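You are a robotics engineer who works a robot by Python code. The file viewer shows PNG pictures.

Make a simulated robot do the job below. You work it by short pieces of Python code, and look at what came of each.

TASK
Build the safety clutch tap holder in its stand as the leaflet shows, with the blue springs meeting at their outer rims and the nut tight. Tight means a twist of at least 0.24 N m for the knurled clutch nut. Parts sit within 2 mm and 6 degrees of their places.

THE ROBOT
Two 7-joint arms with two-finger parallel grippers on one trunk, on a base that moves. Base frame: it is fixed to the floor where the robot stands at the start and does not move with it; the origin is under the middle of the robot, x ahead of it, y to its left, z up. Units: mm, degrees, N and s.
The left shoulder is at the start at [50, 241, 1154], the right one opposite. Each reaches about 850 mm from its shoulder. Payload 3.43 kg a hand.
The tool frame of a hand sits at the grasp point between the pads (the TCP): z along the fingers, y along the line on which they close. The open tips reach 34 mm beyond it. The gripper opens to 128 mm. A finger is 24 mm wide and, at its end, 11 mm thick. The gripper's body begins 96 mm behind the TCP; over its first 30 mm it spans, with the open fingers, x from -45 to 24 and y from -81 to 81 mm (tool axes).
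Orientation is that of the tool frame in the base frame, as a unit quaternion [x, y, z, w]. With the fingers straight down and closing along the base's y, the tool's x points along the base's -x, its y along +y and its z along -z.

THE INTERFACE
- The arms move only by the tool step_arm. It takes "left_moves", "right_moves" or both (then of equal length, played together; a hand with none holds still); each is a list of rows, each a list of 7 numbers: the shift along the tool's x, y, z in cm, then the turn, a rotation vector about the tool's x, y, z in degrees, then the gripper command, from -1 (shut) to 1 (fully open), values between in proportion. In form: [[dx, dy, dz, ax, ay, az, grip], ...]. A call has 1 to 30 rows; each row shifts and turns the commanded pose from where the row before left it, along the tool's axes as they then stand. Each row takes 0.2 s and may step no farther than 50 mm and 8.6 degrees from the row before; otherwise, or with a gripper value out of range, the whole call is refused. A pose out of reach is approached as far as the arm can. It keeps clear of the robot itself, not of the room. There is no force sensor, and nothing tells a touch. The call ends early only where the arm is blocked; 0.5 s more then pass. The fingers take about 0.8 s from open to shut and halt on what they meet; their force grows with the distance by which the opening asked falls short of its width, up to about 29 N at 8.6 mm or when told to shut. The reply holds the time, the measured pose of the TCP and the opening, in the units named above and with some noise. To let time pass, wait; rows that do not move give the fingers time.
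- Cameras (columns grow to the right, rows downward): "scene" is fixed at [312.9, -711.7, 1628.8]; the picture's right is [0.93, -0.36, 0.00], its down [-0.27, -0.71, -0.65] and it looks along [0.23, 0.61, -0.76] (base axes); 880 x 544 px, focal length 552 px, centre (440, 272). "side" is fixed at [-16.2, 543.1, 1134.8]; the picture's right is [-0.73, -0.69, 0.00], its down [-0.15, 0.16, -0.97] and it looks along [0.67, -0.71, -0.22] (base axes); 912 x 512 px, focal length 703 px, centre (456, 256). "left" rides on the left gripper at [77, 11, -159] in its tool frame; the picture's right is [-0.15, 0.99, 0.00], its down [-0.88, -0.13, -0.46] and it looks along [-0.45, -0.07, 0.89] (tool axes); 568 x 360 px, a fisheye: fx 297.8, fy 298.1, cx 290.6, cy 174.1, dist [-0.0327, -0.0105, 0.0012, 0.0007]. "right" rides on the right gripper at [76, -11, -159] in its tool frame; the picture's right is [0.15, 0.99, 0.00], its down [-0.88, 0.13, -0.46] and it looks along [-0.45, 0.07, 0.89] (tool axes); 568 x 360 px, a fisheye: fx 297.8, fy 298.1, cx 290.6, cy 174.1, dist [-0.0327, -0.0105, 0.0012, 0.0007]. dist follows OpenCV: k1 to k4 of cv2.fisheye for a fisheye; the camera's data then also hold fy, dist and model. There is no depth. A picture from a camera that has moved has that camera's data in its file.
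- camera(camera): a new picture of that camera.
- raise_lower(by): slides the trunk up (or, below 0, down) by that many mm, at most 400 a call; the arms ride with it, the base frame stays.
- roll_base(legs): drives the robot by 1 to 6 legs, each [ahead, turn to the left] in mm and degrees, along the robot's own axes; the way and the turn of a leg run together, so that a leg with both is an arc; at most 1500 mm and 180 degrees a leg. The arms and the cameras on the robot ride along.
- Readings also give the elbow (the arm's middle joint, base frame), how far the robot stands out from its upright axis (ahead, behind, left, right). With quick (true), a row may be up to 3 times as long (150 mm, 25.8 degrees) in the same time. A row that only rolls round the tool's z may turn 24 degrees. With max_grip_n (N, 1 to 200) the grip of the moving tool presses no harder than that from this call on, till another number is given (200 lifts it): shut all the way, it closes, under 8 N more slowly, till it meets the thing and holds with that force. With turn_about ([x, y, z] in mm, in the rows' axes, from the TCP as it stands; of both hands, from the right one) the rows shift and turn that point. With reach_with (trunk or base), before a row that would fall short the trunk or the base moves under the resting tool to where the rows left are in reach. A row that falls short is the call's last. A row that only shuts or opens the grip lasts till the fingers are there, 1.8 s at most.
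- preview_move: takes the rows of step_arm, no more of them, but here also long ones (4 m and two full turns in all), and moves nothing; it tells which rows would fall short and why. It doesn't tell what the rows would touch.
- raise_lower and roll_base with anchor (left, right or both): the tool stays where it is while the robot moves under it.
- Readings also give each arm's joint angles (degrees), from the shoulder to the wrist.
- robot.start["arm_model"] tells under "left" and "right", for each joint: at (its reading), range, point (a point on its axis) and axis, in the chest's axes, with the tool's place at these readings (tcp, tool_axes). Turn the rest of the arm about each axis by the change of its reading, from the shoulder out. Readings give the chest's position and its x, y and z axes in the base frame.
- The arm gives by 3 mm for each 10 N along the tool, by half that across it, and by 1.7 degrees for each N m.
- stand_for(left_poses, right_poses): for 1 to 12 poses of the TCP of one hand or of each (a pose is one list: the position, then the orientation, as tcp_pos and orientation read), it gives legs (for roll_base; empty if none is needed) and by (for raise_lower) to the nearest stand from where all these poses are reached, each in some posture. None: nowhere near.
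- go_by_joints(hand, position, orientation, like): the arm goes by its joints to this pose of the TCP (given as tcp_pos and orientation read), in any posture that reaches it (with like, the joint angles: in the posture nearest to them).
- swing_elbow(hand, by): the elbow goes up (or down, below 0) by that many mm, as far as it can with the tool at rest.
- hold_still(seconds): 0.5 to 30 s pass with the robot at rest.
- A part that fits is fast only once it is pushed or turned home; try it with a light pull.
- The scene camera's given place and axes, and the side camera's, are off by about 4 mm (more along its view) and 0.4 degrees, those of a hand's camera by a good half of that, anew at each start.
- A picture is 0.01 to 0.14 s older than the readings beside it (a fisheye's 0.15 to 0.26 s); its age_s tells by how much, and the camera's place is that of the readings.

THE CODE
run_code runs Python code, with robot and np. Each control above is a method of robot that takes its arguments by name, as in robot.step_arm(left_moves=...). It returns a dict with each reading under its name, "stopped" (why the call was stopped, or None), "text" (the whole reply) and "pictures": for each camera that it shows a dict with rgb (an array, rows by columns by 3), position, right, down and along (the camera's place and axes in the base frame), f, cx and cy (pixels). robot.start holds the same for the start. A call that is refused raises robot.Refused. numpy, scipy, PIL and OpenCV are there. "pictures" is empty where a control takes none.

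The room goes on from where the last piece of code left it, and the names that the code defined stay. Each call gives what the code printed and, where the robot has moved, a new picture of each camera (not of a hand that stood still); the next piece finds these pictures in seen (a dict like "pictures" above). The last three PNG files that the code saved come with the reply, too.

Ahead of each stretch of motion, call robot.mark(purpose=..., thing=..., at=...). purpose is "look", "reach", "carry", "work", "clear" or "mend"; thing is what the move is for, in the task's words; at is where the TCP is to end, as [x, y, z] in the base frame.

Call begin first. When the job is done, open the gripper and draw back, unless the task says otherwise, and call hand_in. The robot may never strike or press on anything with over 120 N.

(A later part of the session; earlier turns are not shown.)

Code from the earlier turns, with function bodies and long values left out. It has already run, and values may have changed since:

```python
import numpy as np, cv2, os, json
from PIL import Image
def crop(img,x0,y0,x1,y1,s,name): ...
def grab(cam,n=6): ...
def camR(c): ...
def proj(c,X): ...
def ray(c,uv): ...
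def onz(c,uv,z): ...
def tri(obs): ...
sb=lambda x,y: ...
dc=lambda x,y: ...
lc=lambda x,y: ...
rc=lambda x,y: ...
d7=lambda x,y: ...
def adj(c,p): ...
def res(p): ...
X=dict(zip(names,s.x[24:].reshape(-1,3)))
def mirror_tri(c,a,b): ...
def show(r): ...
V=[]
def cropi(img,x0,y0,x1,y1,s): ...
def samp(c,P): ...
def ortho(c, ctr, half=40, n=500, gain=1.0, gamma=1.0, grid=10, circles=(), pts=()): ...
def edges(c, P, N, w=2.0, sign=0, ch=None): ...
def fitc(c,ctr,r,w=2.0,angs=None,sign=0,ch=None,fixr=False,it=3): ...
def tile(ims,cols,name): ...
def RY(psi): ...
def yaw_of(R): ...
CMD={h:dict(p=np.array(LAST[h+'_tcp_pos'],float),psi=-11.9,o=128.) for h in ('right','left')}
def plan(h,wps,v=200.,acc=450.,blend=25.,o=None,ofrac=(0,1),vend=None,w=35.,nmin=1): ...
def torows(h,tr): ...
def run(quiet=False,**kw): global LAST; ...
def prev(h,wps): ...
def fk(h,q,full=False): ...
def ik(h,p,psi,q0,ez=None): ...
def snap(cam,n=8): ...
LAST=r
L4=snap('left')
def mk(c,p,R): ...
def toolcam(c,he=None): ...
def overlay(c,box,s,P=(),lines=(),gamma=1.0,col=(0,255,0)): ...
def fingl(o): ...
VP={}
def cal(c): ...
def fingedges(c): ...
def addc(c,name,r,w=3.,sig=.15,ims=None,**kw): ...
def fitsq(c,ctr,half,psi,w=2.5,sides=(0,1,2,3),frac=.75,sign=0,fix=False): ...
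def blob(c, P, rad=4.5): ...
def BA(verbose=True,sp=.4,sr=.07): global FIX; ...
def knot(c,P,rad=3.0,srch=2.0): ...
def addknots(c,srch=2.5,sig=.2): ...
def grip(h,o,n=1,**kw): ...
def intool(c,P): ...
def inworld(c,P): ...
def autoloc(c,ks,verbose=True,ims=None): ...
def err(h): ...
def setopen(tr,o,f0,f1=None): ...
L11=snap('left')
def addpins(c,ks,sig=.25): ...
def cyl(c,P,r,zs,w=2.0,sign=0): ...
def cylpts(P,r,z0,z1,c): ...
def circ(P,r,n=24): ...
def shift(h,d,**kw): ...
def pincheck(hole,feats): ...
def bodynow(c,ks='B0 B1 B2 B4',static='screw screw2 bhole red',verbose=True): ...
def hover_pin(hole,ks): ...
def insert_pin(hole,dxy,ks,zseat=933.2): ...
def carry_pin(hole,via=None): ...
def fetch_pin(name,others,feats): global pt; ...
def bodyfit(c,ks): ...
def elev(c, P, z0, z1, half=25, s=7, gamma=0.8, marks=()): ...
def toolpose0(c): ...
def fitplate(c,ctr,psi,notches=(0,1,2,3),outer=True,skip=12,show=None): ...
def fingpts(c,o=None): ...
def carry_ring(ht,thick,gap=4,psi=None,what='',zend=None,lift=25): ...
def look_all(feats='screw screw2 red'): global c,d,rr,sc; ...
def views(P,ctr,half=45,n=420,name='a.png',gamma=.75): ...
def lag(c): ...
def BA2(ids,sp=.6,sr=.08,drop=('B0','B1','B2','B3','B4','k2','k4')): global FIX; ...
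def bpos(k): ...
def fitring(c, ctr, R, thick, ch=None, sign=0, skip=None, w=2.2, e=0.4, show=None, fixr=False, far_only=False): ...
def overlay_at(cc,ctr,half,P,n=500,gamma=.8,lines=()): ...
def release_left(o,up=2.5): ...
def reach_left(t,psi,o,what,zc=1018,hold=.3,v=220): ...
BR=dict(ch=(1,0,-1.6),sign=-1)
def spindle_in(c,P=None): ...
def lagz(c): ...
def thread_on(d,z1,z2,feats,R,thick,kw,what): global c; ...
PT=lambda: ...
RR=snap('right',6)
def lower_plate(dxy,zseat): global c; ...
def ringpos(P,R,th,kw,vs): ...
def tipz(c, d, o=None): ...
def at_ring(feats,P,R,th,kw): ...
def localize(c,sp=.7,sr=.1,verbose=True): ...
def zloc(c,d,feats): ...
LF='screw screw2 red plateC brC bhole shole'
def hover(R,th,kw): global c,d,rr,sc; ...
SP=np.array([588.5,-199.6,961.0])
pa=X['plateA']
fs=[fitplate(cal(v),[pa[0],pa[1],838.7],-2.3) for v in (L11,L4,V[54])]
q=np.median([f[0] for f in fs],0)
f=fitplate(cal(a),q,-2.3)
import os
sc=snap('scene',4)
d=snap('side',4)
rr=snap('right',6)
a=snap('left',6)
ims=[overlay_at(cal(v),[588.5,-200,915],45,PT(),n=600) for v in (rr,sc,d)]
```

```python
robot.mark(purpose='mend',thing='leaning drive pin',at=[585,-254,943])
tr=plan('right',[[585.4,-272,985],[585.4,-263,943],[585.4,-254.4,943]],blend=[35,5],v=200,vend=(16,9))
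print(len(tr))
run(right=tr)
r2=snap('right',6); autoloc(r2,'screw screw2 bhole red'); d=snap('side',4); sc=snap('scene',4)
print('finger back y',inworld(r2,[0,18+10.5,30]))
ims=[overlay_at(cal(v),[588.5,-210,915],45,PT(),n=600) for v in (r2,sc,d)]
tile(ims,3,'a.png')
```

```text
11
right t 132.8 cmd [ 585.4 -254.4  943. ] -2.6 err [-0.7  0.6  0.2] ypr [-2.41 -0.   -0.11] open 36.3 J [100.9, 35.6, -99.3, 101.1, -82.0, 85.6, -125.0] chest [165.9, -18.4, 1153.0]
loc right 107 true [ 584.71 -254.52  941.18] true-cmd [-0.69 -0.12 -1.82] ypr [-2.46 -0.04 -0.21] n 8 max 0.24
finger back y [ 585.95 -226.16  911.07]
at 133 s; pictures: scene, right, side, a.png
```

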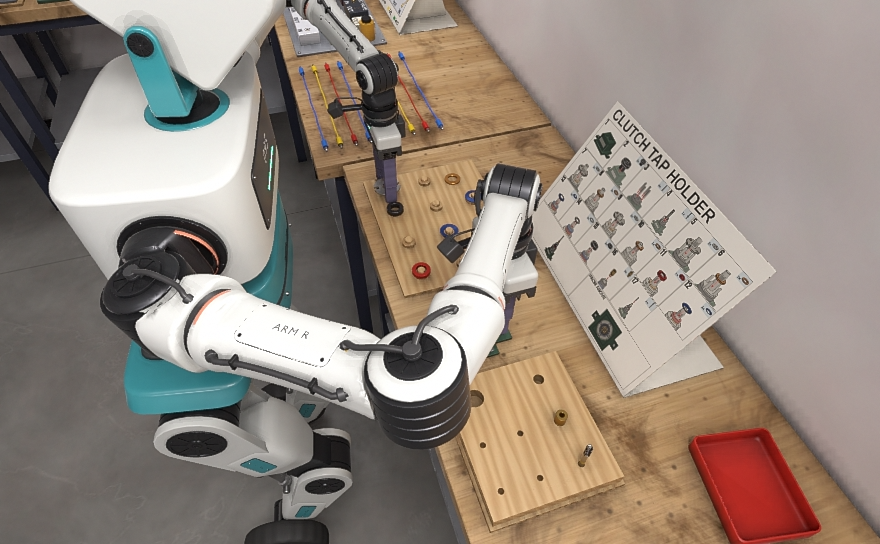

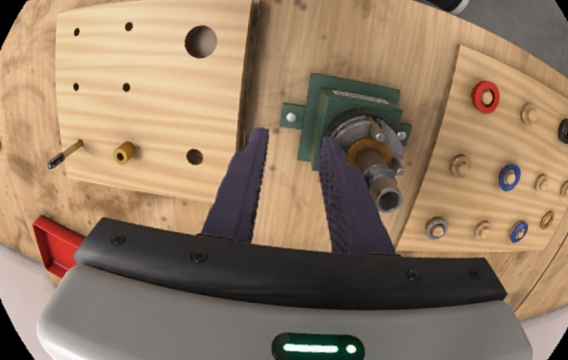

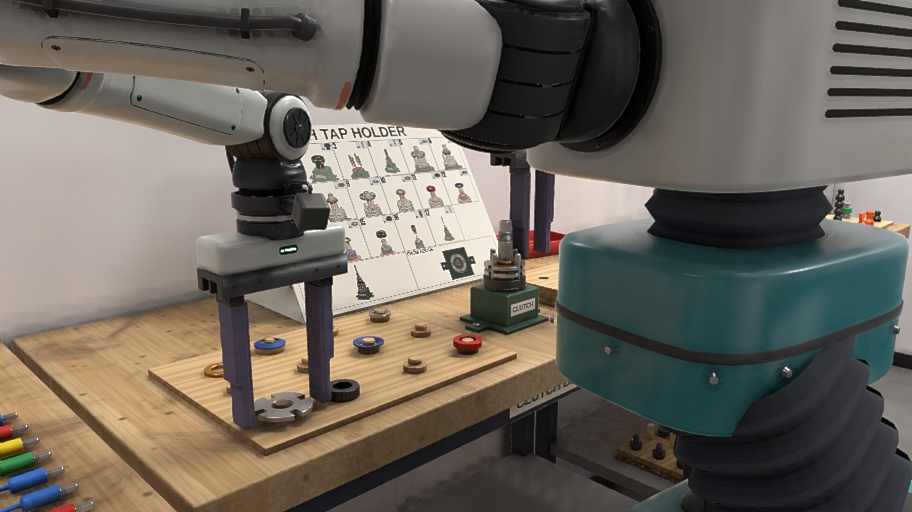

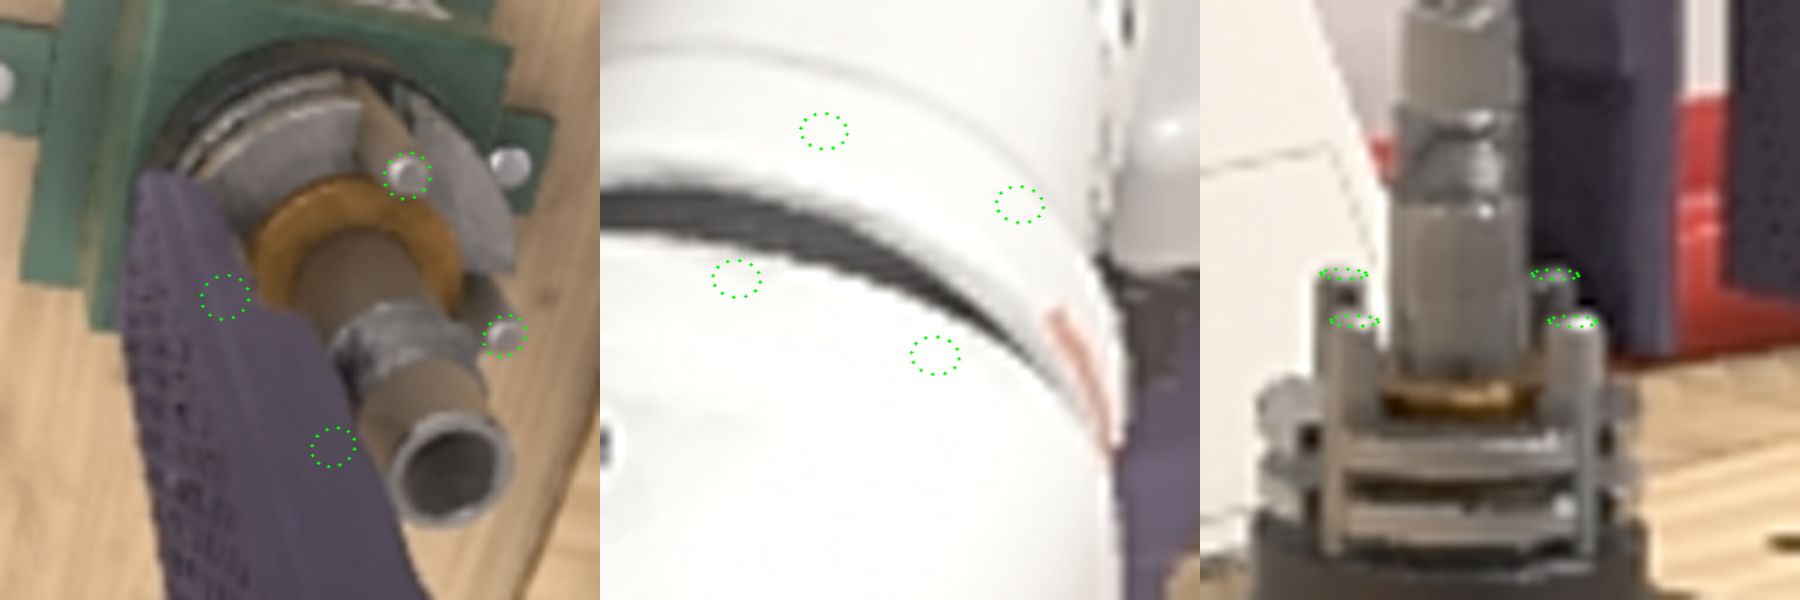

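```python
robot.mark(purpose='clear',thing='drive pin',at=[625,-422,1030])
tr=plan('right',[[585.4,-272,945],[592,-300,985],[625.5,-422,1030]],blend=[10,35],v=220)
run(right=tr)
robot.mark(purpose='reach',thing='steel clutch plate',at=[539,199,868])
grip('left',0)
a=snap('left',6); a['load']=True; d=snap('side',4); rr=snap('right',6); sc=snap('scene',3)
VP[rr['id']]=VP[RR['id']]; autoloc(rr,'screw shole ph2 ph4',False)
VP[a['id']]=toolpose0(a)
P0=inworld(a,[0,0,28.7]); ims=[]
f=fitplate(cal(a),P0,-2.3,notches=(2,),show=ims); print(P0,f,intool(a,f[0]))
ims+=[overlay_at(cal(v),[588.5,-200,915],45,PT(),n=500) for v in (rr,d)]
tile(ims,3,'a.png')
```

```text
right t 134.7 cmd [ 625.5 -422.  1030. ] -2.6 err [-1.6 -0.8  2.4] ypr [-2.41  0.    0.  ] open 36.6 J [107.7, 45.2, -96.8, 78.4, -79.0, 98.3, -156.3] chest [165.9, -18.3, 1152.8]
left t 136.0 cmd [538.74 198.58 867.8 ] -2.4 err [-1.44 -2.38 -0.6 ] ypr [-2.18 -0.   -0.11] open 56.0 J [110.7, 71.8, -124.1, 133.9, 84.6, -75.2, 70.6] chest [165.9, -18.3, 1152.8]
[537.17 196.74 838.67] (array([539.07, 196.73, 838.67]), np.float64(-2.448992482758779), array([28.83,  4.1 , 18.16])) [-1.91  0.06 28.7 ]
at 136 s; pictures: scene, right, left, side, a.png
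```

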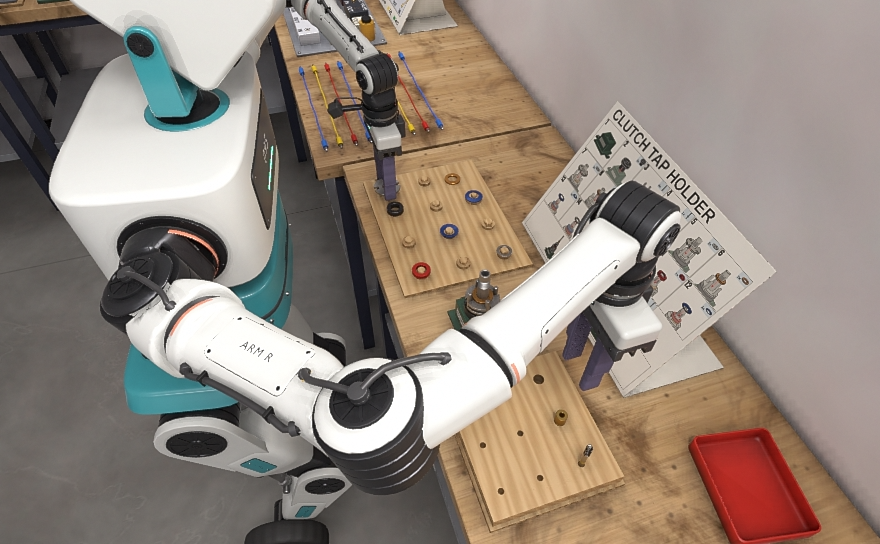

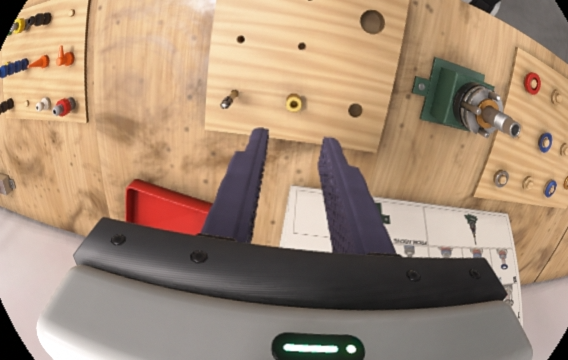

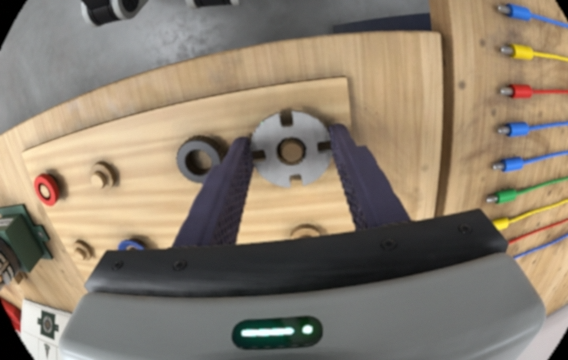

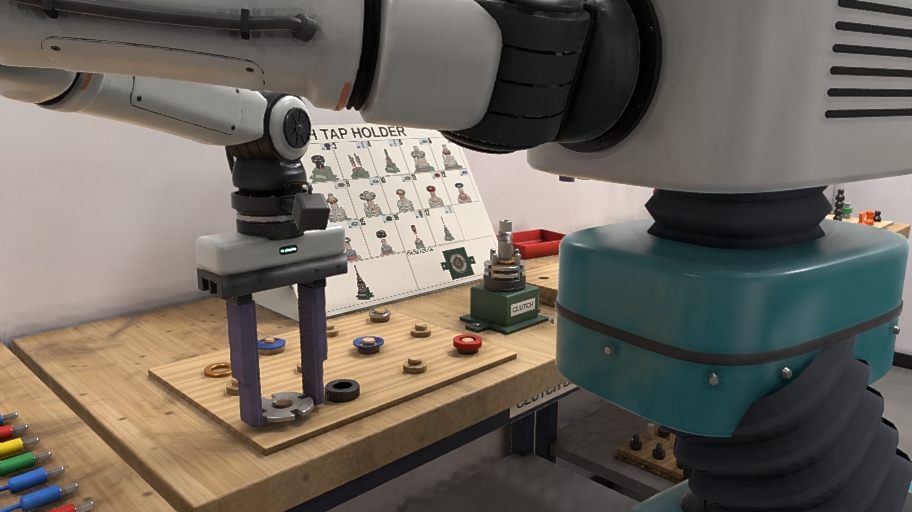

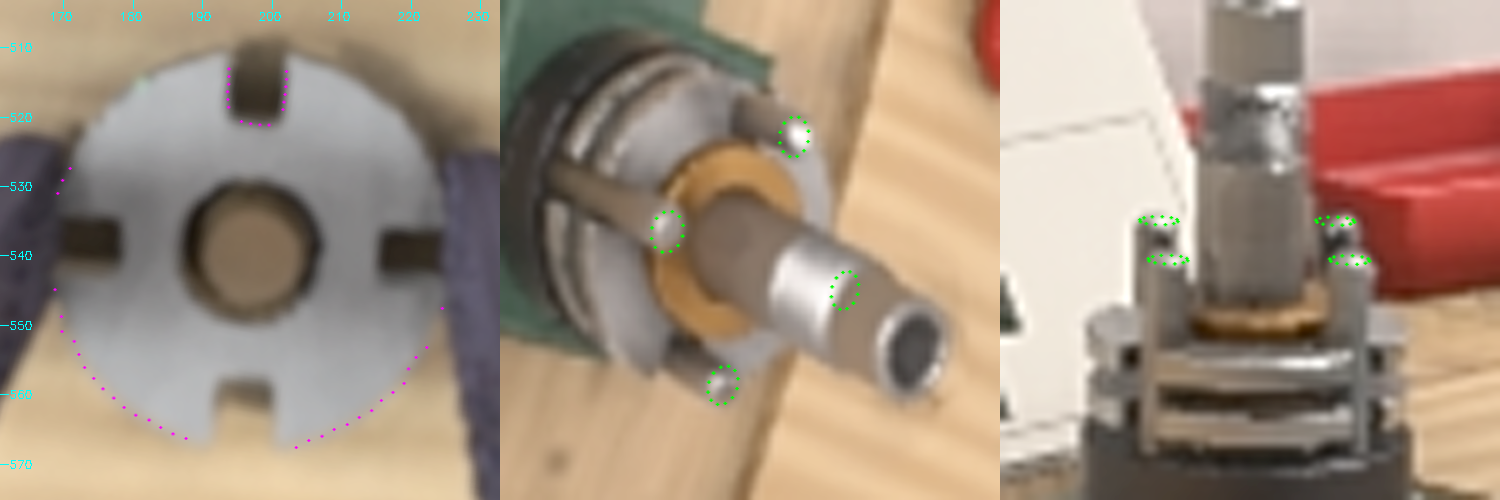

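```python
ht=np.array([-1.9,0.06,28.7])
carry_ring(ht,5,what='steel clutch plate',zend=941)
c=snap('left',6); c['load']=True; d=snap('side',3); zloc(c,d,LF); rr=snap('right',5); VP[rr['id']]=VP[RR['id']]; autoloc(rr,'screw shole ph2 ph4',False); sc=snap('scene',3)
P0=inworld(c,ht); ims=[]; f=fitplate(cal(c),P0,-2.3,notches=(1,2,3),show=ims)
s_=fitc(cal(c),SP,6.1,2.5,sign=1,fixr=True,angs=np.arange(-120,120,5))
print('plate',P0,f,'spindle',s_[0],round(s_[2],2),'off',s_[0]-P0,'side',cyl(cal(d),SP,8.2,[950,953,956])[1])
views(circ(P0,29,36)+circ(SP,6.1),P0,half=45,n=420)
```

```text
left t 139.3 cmd [ 586.6  -199.58  998.7 ] -2.4 err [-2.   -0.12 -0.5 ] ypr [-2.18 -0.   -0.11] open 56.0 J [109.9, -6.1, -101.4, 69.5, 113.4, -84.8, 82.2] chest [166.4, -17.9, 1152.9]
loc left 110 true [ 585.34 -199.47  998.39] true-cmd [-1.26  0.11 -0.31] ypr [-2.33  0.1  -0.01] n 13 max 0.51
  z: hand cam 998.9 side 997.2 reading 998.2
plate [ 587.19 -199.49  969.69] (array([ 587.52, -199.4 ,  969.69]), np.float64(-2.3156034056619306), array([28.63,  4.33, 18.15])) spindle [ 591.05 -199.91  961.  ] 0.37 off [ 3.86 -0.43 -8.69] side [0.32 0.37 0.32]
at 139 s; pictures: scene, left, side, a.png
```

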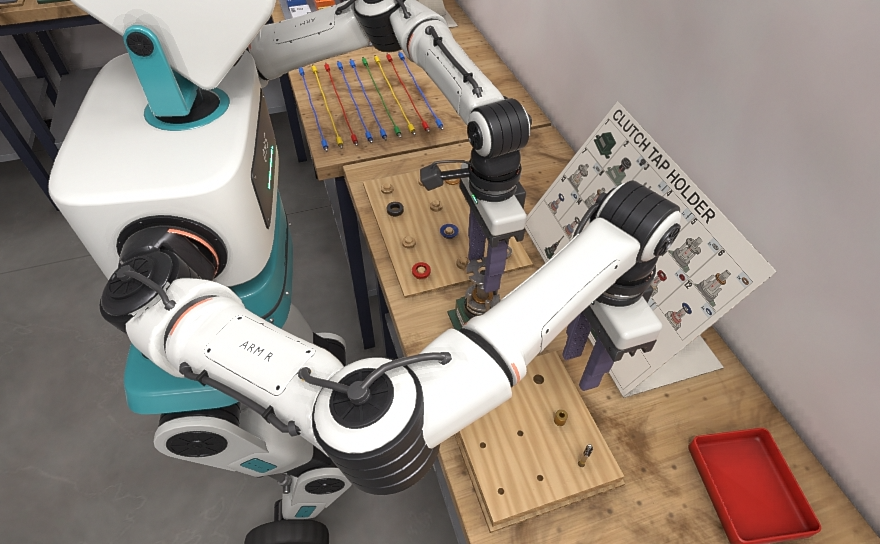

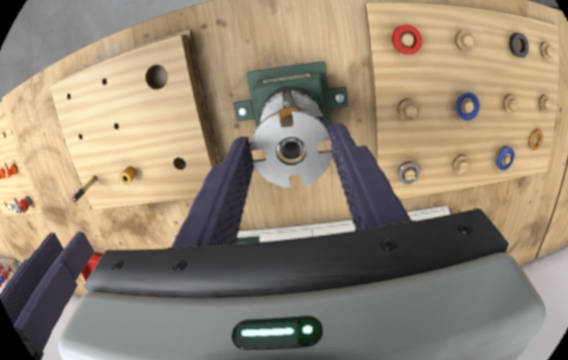

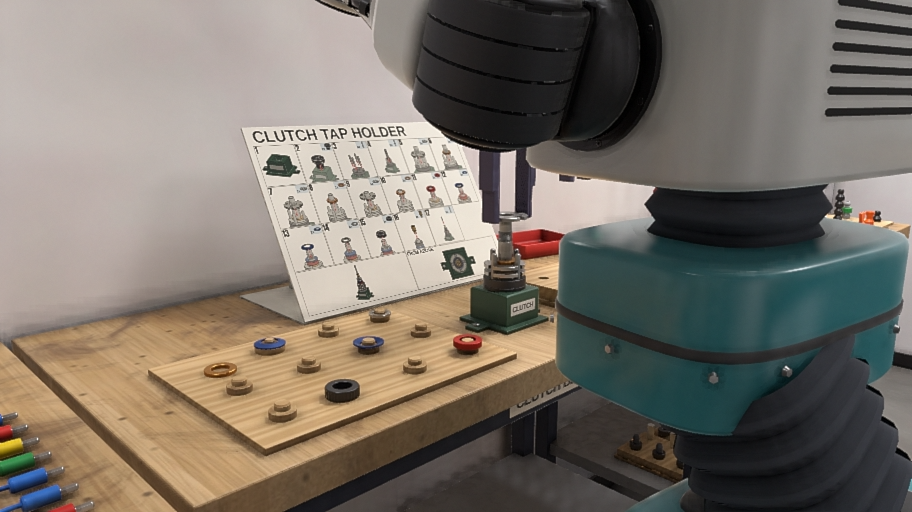

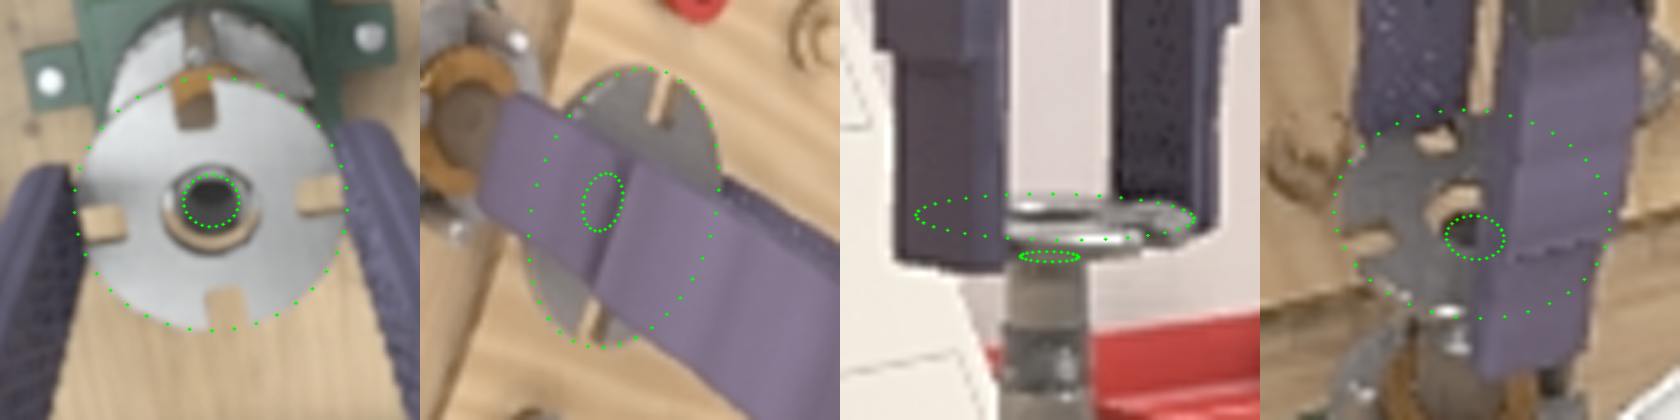

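```python
ht=np.array([-2.3,0.05,29.3])
print(lower_plate([0.8,-0.2],941.2))
c=snap('left',6); c['load']=True; autoloc(c,LF); d=snap('side',3); rr=snap('right',5); VP[rr['id']]=VP[RR['id']]; autoloc(rr,'screw shole ph2 ph4',False); sc=snap('scene',3)
P0=inworld(c,ht); print(P0,lagz(c))
views(circ([588.45,-199.9,912],29,36)+PT(),[588.45,-199.9,912],half=45,n=420)
```

```text
left t 140.6 cmd [ 587.4  -199.78  972.  ] -2.4 err [-0.6  -0.32  0.3 ] ypr [-2.18  0.    0.  ] open 56.0 J [107.2, -6.3, -102.8, 70.1, 111.3, -82.6, 82.7] chest [166.3, -17.7, 1152.9]
loc left 112 true [ 587.01 -200.42  972.68] true-cmd [-0.39 -0.64  0.68] ypr [-2.24  0.01  0.04] n 12 max 0.29
[ 589.31 -200.44  943.38] (array([ 589.51, -200.41,  943.38]), np.float64(-2.277035468912199)) 0.49200893133604495
left t 141.4 cmd [ 586.8  -199.42  954.5 ] -2.4 err [-0.9  -0.68  1.2 ] ypr [-2.18 -0.   -0.11] open 56.0 J [106.5, -6.3, -104.9, 71.1, 111.1, -80.1, 83.2] chest [168.4, -17.3, 1152.2]
loc left 113 true [ 586.79 -200.28  957.13] true-cmd [-0.01 -0.86  2.63] ypr [-2.24 -0.   -0.14] n 12 max 0.64
[ 589.09 -200.39  927.83] (array([ 589.24, -200.37,  927.83]), np.float64(-2.122184811927595)) 1.913727866529598
to centre [-0.78  0.55]
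left t 142.5 cmd [ 586.25 -199.04  944.  ] -2.4 err [-0.15 -0.66  0.1 ] ypr [-2.18 -0.11  0.  ] open 56.0 J [105.5, -6.5, -105.5, 71.5, 110.1, -79.2, 83.7] chest [168.4, -17.2, 1152.2]
loc left 114 true [ 585.6  -199.89  943.7 ] true-cmd [-0.66 -0.85 -0.3 ] ypr [-2.18 -0.18 -0.  ] n 12 max 1.00
[ 587.99 -199.93  914.41] [ 587.87 -199.76  914.41] -0.10100359556099647
left t 143.0 cmd [ 586.25 -199.04  938.7 ] -2.4 err [ 0.45 -2.06  3.7 ] ypr [-2.18 -0.12 -0.11] open 56.0 J [105.2, -6.4, -105.6, 71.6, 109.9, -78.9, 83.7] chest [168.1, -17.2, 1152.3]
down
loc left 115 true [ 585.67 -199.97  941.53] true-cmd [-0.58 -0.93  2.83] ypr [-2.22 -0.19  0.  ] n 12 max 0.63
[ 588.07 -200.01  912.23] 3.2631177958717217
at 143 s; pictures: scene, left, side, a.png
```

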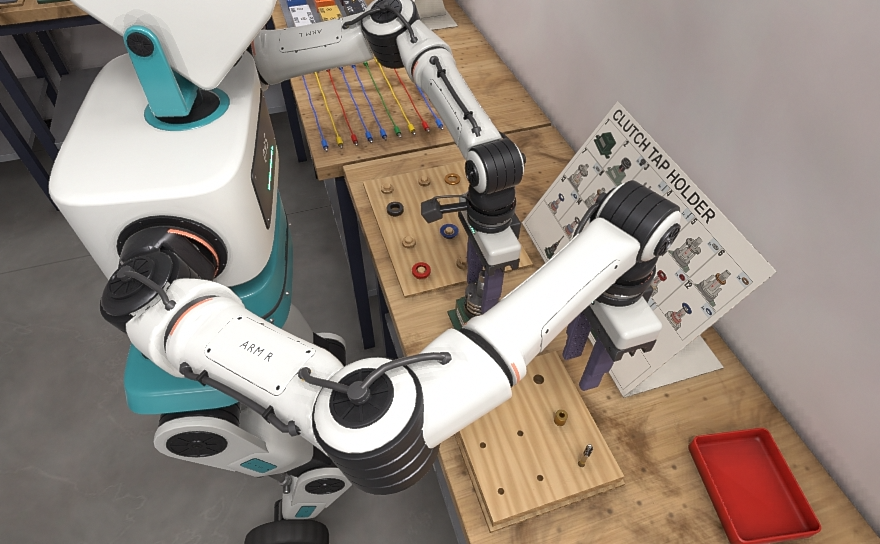

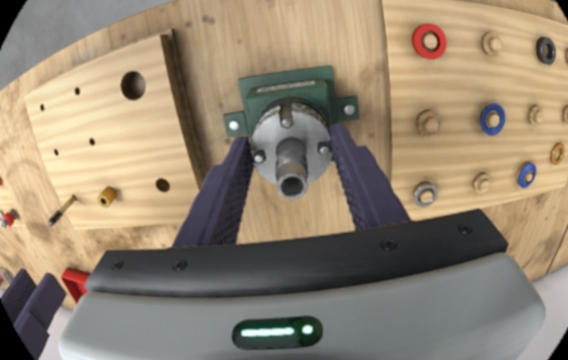

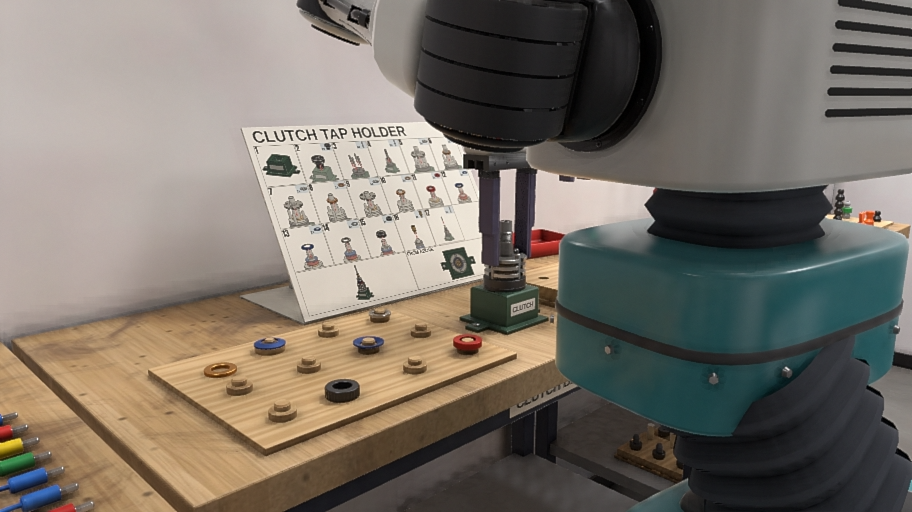

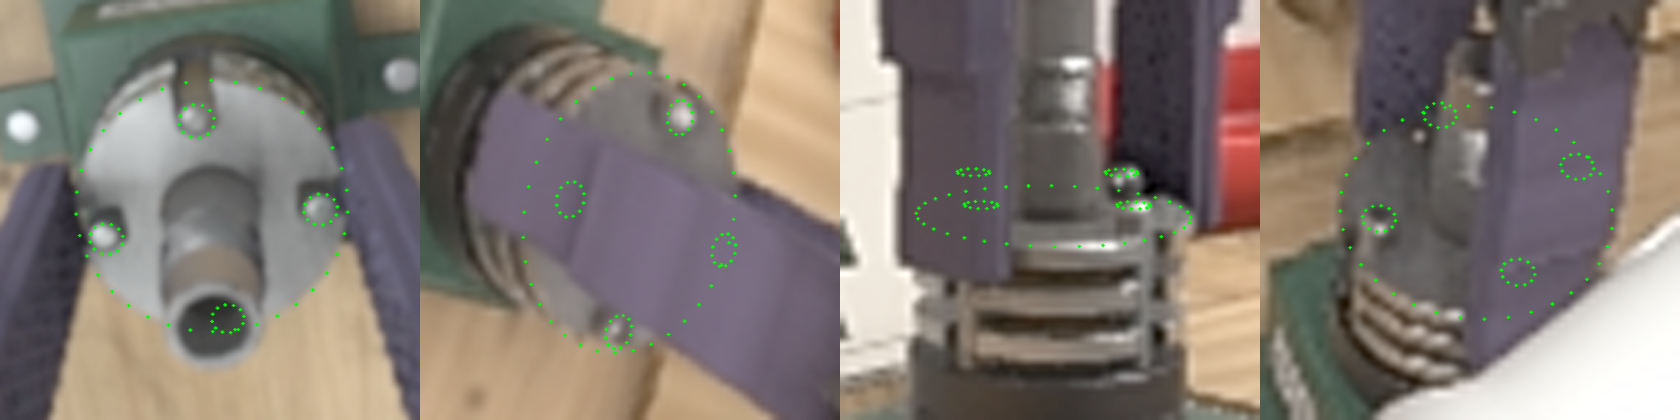

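```python
d=snap('side',8); sc=snap('scene',8)
ims=[]
for z in (829,830,831,832):
    fs=[fitring(cal(v),[685.7,182.7,z],17.5,5,**BR) for v in (d,sc,c,a)][:3]
    print(z,[(f[0][:2].round(1).tolist(),f[1],f[2]) for f in fs])
P=np.array([685.7,182.7,830.5])
ims=[overlay_at(cal(v),P,30,circ(P,17.5,36)+circ(P-[0,0,5],17.5,36),n=500) for v in (d,sc,c)]
tile(ims,3,'a.png')
```

```text
829 [([690.2, 180.9], 17.65, 0.26), ([686.6, 184.4], 17.59, 0.31), ([687.5, 185.0], 17.72, 0.46)]
830 [([687.8, 182.1], 17.58, 0.27), ([686.2, 183.2], 17.57, 0.32), ([686.8, 183.7], 17.68, 0.44)]
831 [([685.5, 183.3], 17.51, 0.29), ([685.7, 182.1], 17.55, 0.31), ([686.2, 182.4], 17.59, 0.45)]
832 [([683.2, 184.5], 17.44, 0.25), ([685.2, 181.0], 17.52, 0.31), ([685.5, 181.0], 17.5, 0.43)]
at 143 s; pictures: a.png
```

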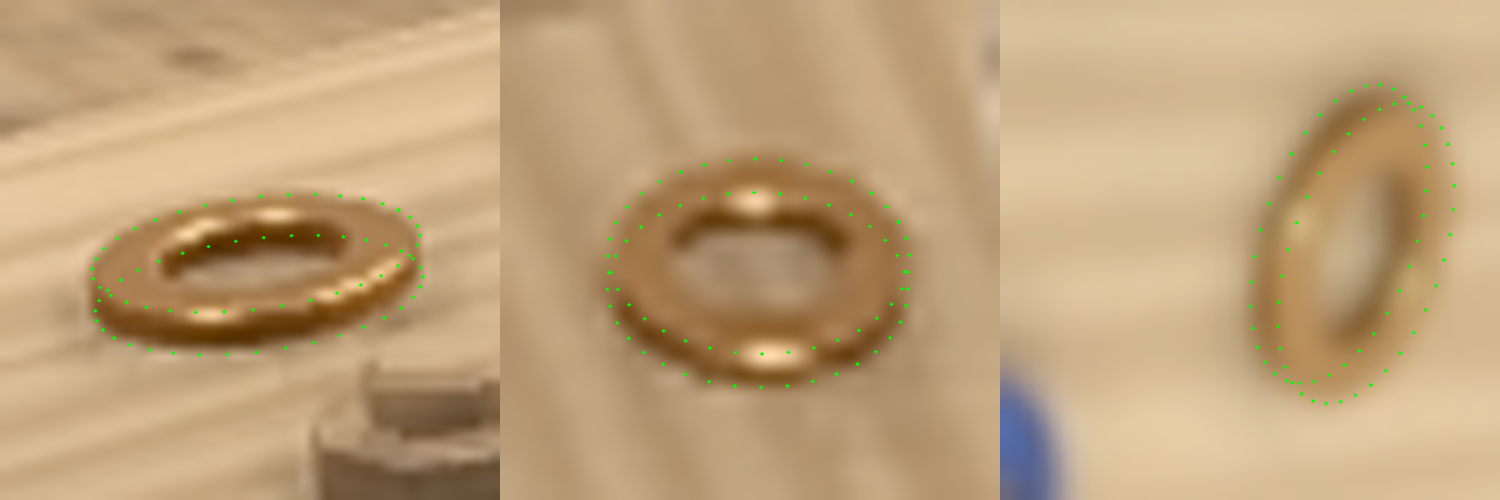

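```python
robot.mark(purpose='clear',thing='steel clutch plate',at=[586,-199,1010])
release_left(68,3)
reach_left([685.8,182.4,860.8],-2.4,47,'bronze friction disc')
a=snap('left',6); d=snap('side',4); sc=snap('scene',4); rr=snap('right',5); VP[rr['id']]=VP[RR['id']]; autoloc(rr,'screw shole ph2 ph4',False)
VP[a['id']]=toolpose0(a)
P=np.array([686,182.7,830.7]); ims=[]
f=fitring(cal(a),inworld(a,[0,0,30]),17.5,5,show=ims,w=3,**BR); print(f,intool(a,f[0]),'tips',tipz(a,d))
ims.append(overlay_at(cal(d),P,42,circ(P,17.5,36)+circ(P-[0,0,5],17.5,36),lines=fingpts(a),n=500))
ims+=[overlay_at(cal(v),[588.5,-200,915],45,PT(),n=500) for v in (rr,)]
tile(ims,3,'a.png')
```

```text
left t 147.5 cmd [685.8 182.4 860.8] -2.4 err [-1.3 -0.7  2.8] ypr [-2.18  0.    0.  ] open 47.2 J [103.0, 54.4, -117.6, 100.0, 94.6, -72.0, 52.8] chest [166.4, -18.5, 1153.1]
(array([686.53, 182.12, 832.32]), 17.43, 0.15) [-1.71 -0.07 30.  ] tips (824.9272821581101, 828.3022821581101)
at 147 s; pictures: scene, left, side, a.png
```

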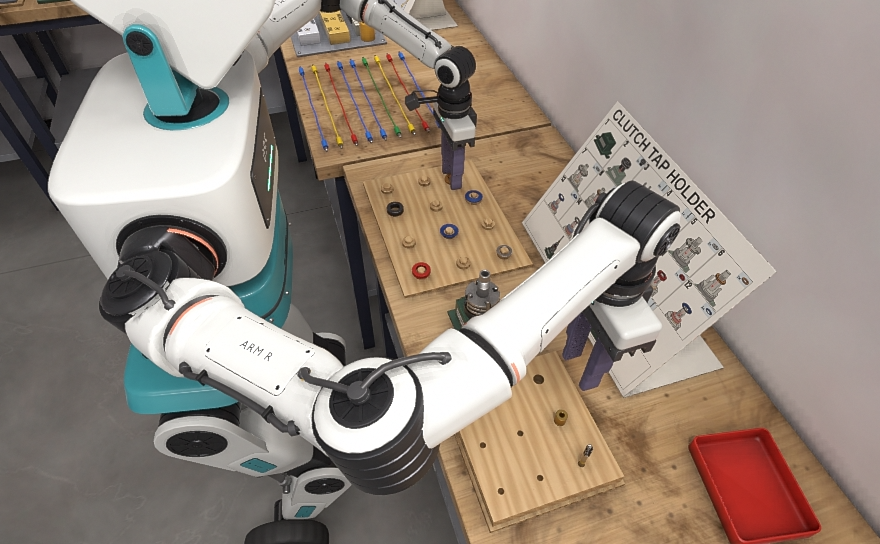

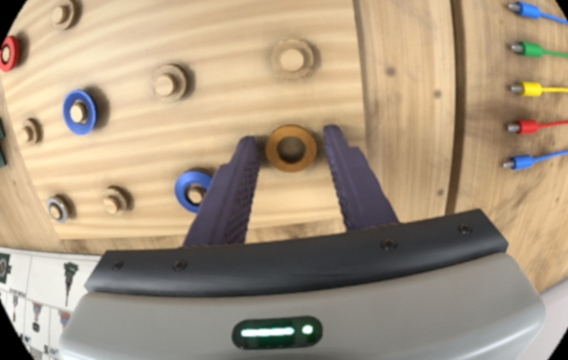

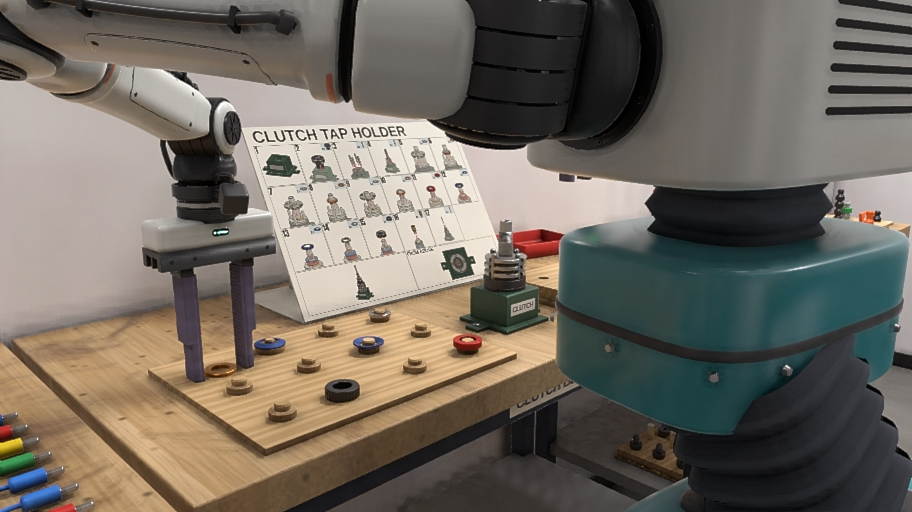

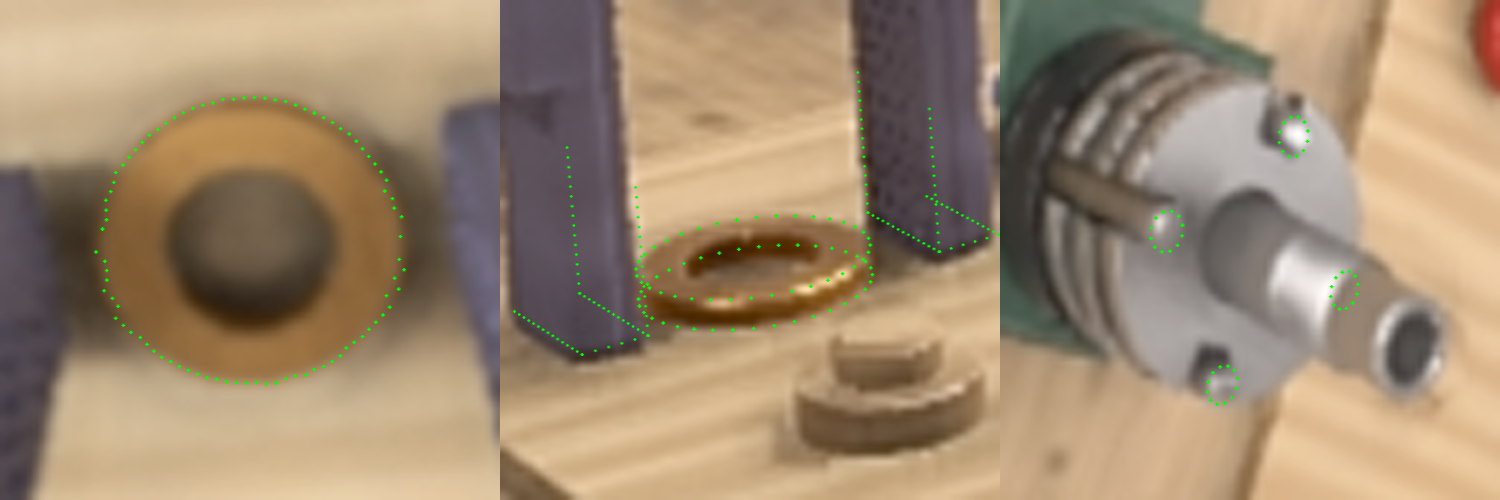

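```python
p=CMD['left']['p']
run(left=[(p+[0,0,-.6],-2.4,47)]*1,quiet=True) if False else None
grip('left',0)
a=snap('left',6); VP[a['id']]=toolpose0(a); ims=[]
f=fitring(cal(a),inworld(a,[-1.8,0,30.3]),17.5,5,show=ims,skip=(90-2.4,35),**BR); ht=intool(a,f[0]); print(f,ht)
if abs(LAST['left_opening']-33.5)<2.5:
    carry_ring(ht,5,what='bronze friction disc',zend=955)
    off=hover(17.5,5,BR)
```

```text
left t 148.6 cmd [685.8 182.4 860.8] -2.4 err [-1.5 -0.6  2.8] ypr [-2.18  0.    0.  ] open 33.7 J [103.0, 54.5, -117.6, 100.1, 94.6, -72.1, 52.8] chest [166.4, -18.5, 1153.0]
(array([686.43, 182.31, 832.05]), 17.48, 0.15) [-1.76  0.06 30.3 ]
left t 152.0 cmd [ 586.74 -199.58 1000.3 ] -2.4 err [-1.64 -0.52  0.7 ] ypr [-2.29  0.    0.11] open 33.7 J [110.0, -6.4, -101.5, 69.3, 113.5, -84.9, 82.3] chest [166.5, -17.4, 1155.0]
loc left 120 true [ 585.9  -200.85 1000.13] true-cmd [-0.85 -1.26 -0.17] ypr [-2.24 -0.04  0.03] n 13 max 0.68
  z: hand cam 1000.5 side 999.5 reading 1001.0
ring [ 587.67 -200.84  969.83] (array([ 587.75, -200.83,  969.83]), 17.39, 0.08) spindle [ 590.51 -199.99  961.  ] 0.51 off [ 2.83  0.85 -8.83] side [-0.22 -0.15 -0.12]
at 152 s; pictures: scene, left, side, a.png
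```

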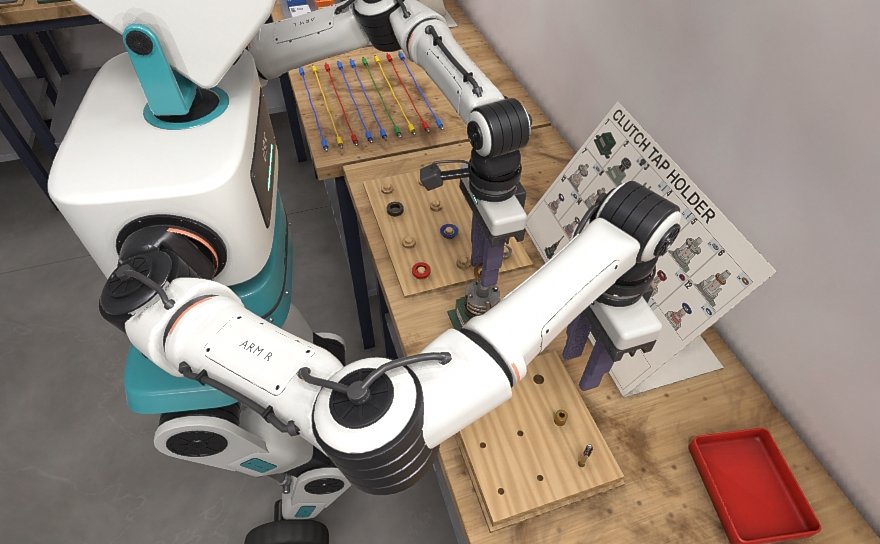

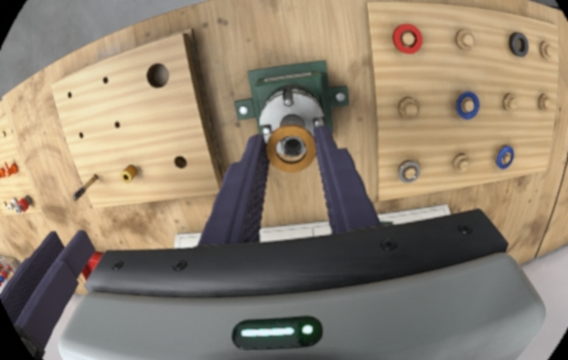

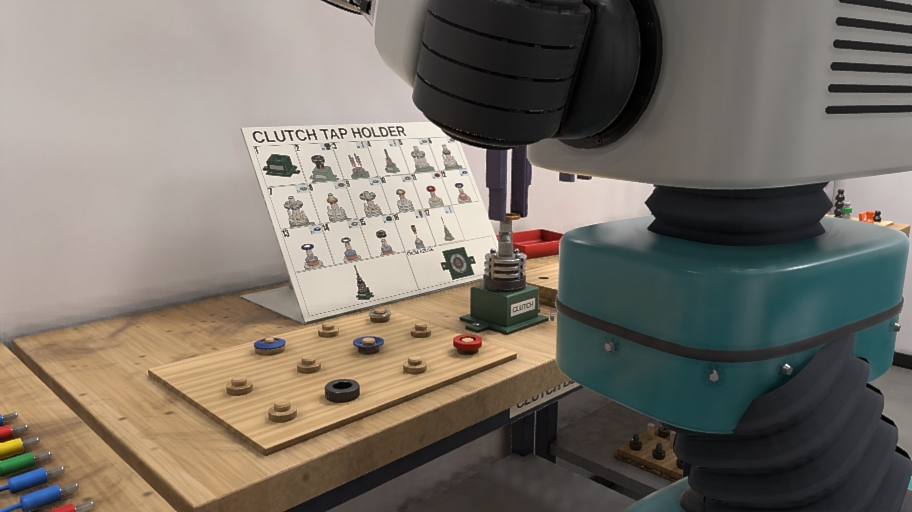

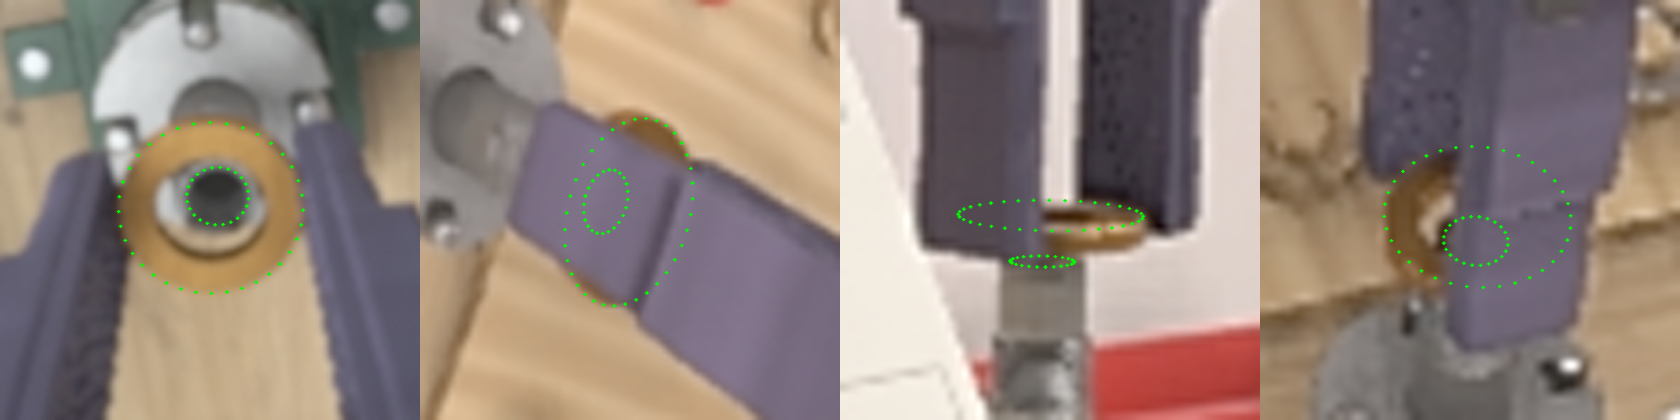

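```python
ok=thread_on([0.3,0.7],973,954.5,LF,17.5,5,BR,'bronze friction disc'); print(ok)
c=snap('left',6); c['load']=True; autoloc(c,LF); d=snap('side',4); rr=snap('right',5); VP[rr['id']]=VP[RR['id']]; autoloc(rr,'screw shole ph2 ph4',False); sc=snap('scene',3)
P0=inworld(c,ht); print(P0,lagz(c),tipz(c,d))
views(circ(P0,17.5,36)+PT(),P0,half=40,n=420)
# red ring
print(ringpos([528.6,-57.1,841.7],17.5,8,dict(ch=(1,-1.6,0),sign=-1),(c,d,sc)))
```

```text
left t 153.3 cmd [ 587.04 -198.88  973.  ] -2.4 err [-0.24 -0.62 -0.1 ] ypr [-2.41  0.    0.11] open 33.7 J [107.3, -6.2, -103.0, 70.4, 111.3, -82.4, 83.0] chest [166.5, -17.4, 1155.0]
loc left 122 true [ 586.72 -199.49  975.19] true-cmd [-0.32 -0.61  2.19] ypr [-2.24 -0.01  0.09] n 12 max 0.38
[ 588.49 -199.46  944.89] (array([ 588.6 , -199.5 ,  944.89]), 17.54, 0.27) lagz 1.0459193996125578 spindle (array([ 588.88, -199.85,  961.  ]), np.float64(0.07963995300874081))
left t 154.4 cmd [ 587.04 -198.88  954.5 ] -2.4 err [-0.74 -2.12  1.3 ] ypr [-2.41 -0.11  0.12] open 33.7 J [105.5, -6.4, -103.9, 70.8, 109.8, -80.9, 83.4] chest [166.5, -17.3, 1155.0]
True
loc left 123 true [ 586.34 -200.42  957.05] true-cmd [-0.7  -1.53  2.55] ypr [-2.26 -0.07  0.13] n 12 max 0.86
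[ 588.14 -200.36  926.75] 1.9233769001918404 (919.4352321850438, 923.1102321850437)
[([528.8, -56.8], 17.25), ([528.8, -56.9], 17.55), ([528.8, -56.5], 17.3)]
[528.84 -56.77 841.7 ]
at 154 s; pictures: scene, left, side, a.png
```

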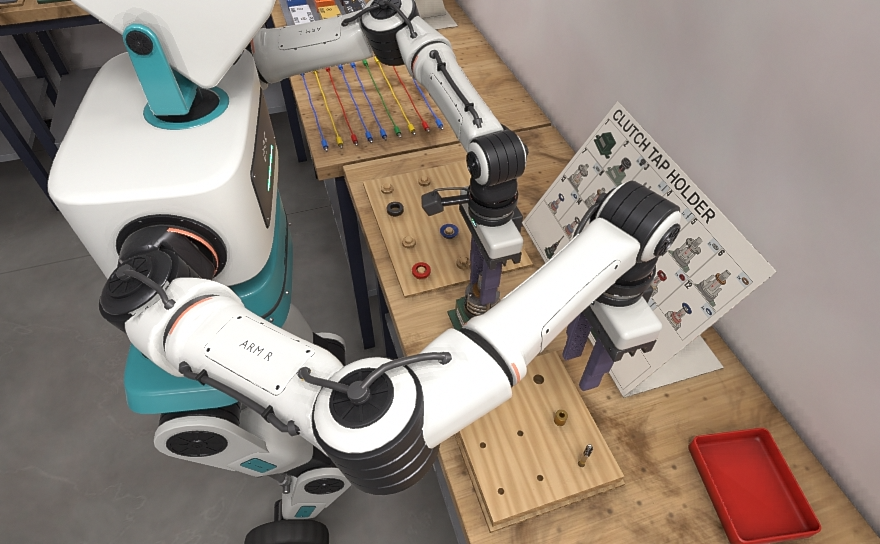

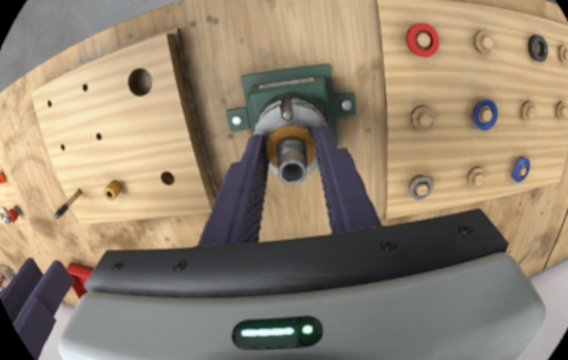

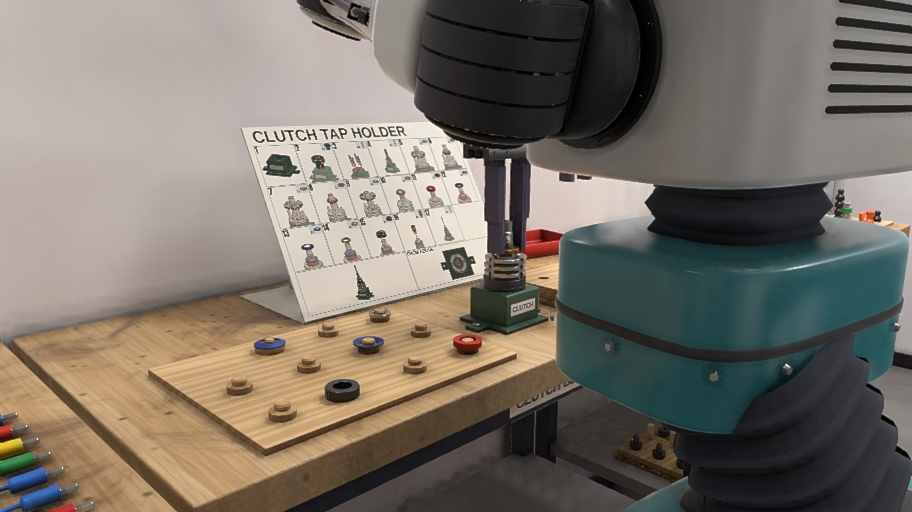

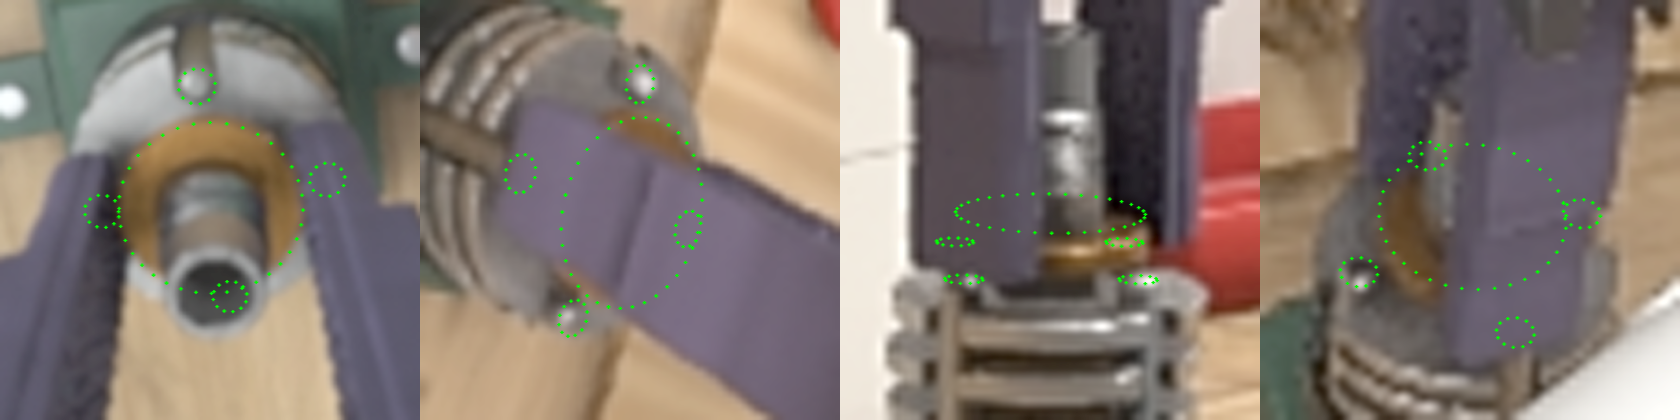

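```python
robot.mark(purpose='clear',thing='bronze friction disc',at=[587,-199,1010])
release_left(47,2.5)
RK=dict(ch=(1,-1.6,0),sign=-1)
Pr=np.array([528.84,-56.77,841.7])
reach_left([528.4,-57.0,871.2],-2.4,47,'red pressure ring')
a=snap('left',6); d=snap('side',4); sc=snap('scene',4); rr=snap('right',5); VP[rr['id']]=VP[RR['id']]; autoloc(rr,'screw shole ph2 ph4',False)
VP[a['id']]=toolpose0(a); ims=[]
f=fitring(cal(a),inworld(a,[0,0,30]),17.5,8,show=ims,w=3,**RK); print(f,intool(a,f[0]),'tips',tipz(a,d))
ims.append(overlay_at(cal(d),Pr,42,circ(Pr,17.5,36)+circ(Pr-[0,0,8],17.5,36),lines=fingpts(a),n=500))
ims+=[overlay_at(cal(v),[588.5,-200,915],45,PT(),n=500) for v in (rr,)]
tile(ims,3,'a.png')
```

```text
left t 157.9 cmd [528.4 -57.  871.2] -2.4 err [-2.4 -0.3  1.1] ypr [-2.41 -0.11  0.12] open 46.7 J [105.0, 16.7, -113.7, 112.1, 96.7, -67.1, 100.7] chest [167.0, -17.8, 1152.5]
(array([529.22, -56.89, 842.27]), 17.19, 0.22) [-2.67  0.   30.  ] tips (836.333140015847, 838.333140015847)
at 158 s; pictures: scene, left, side, a.png
```

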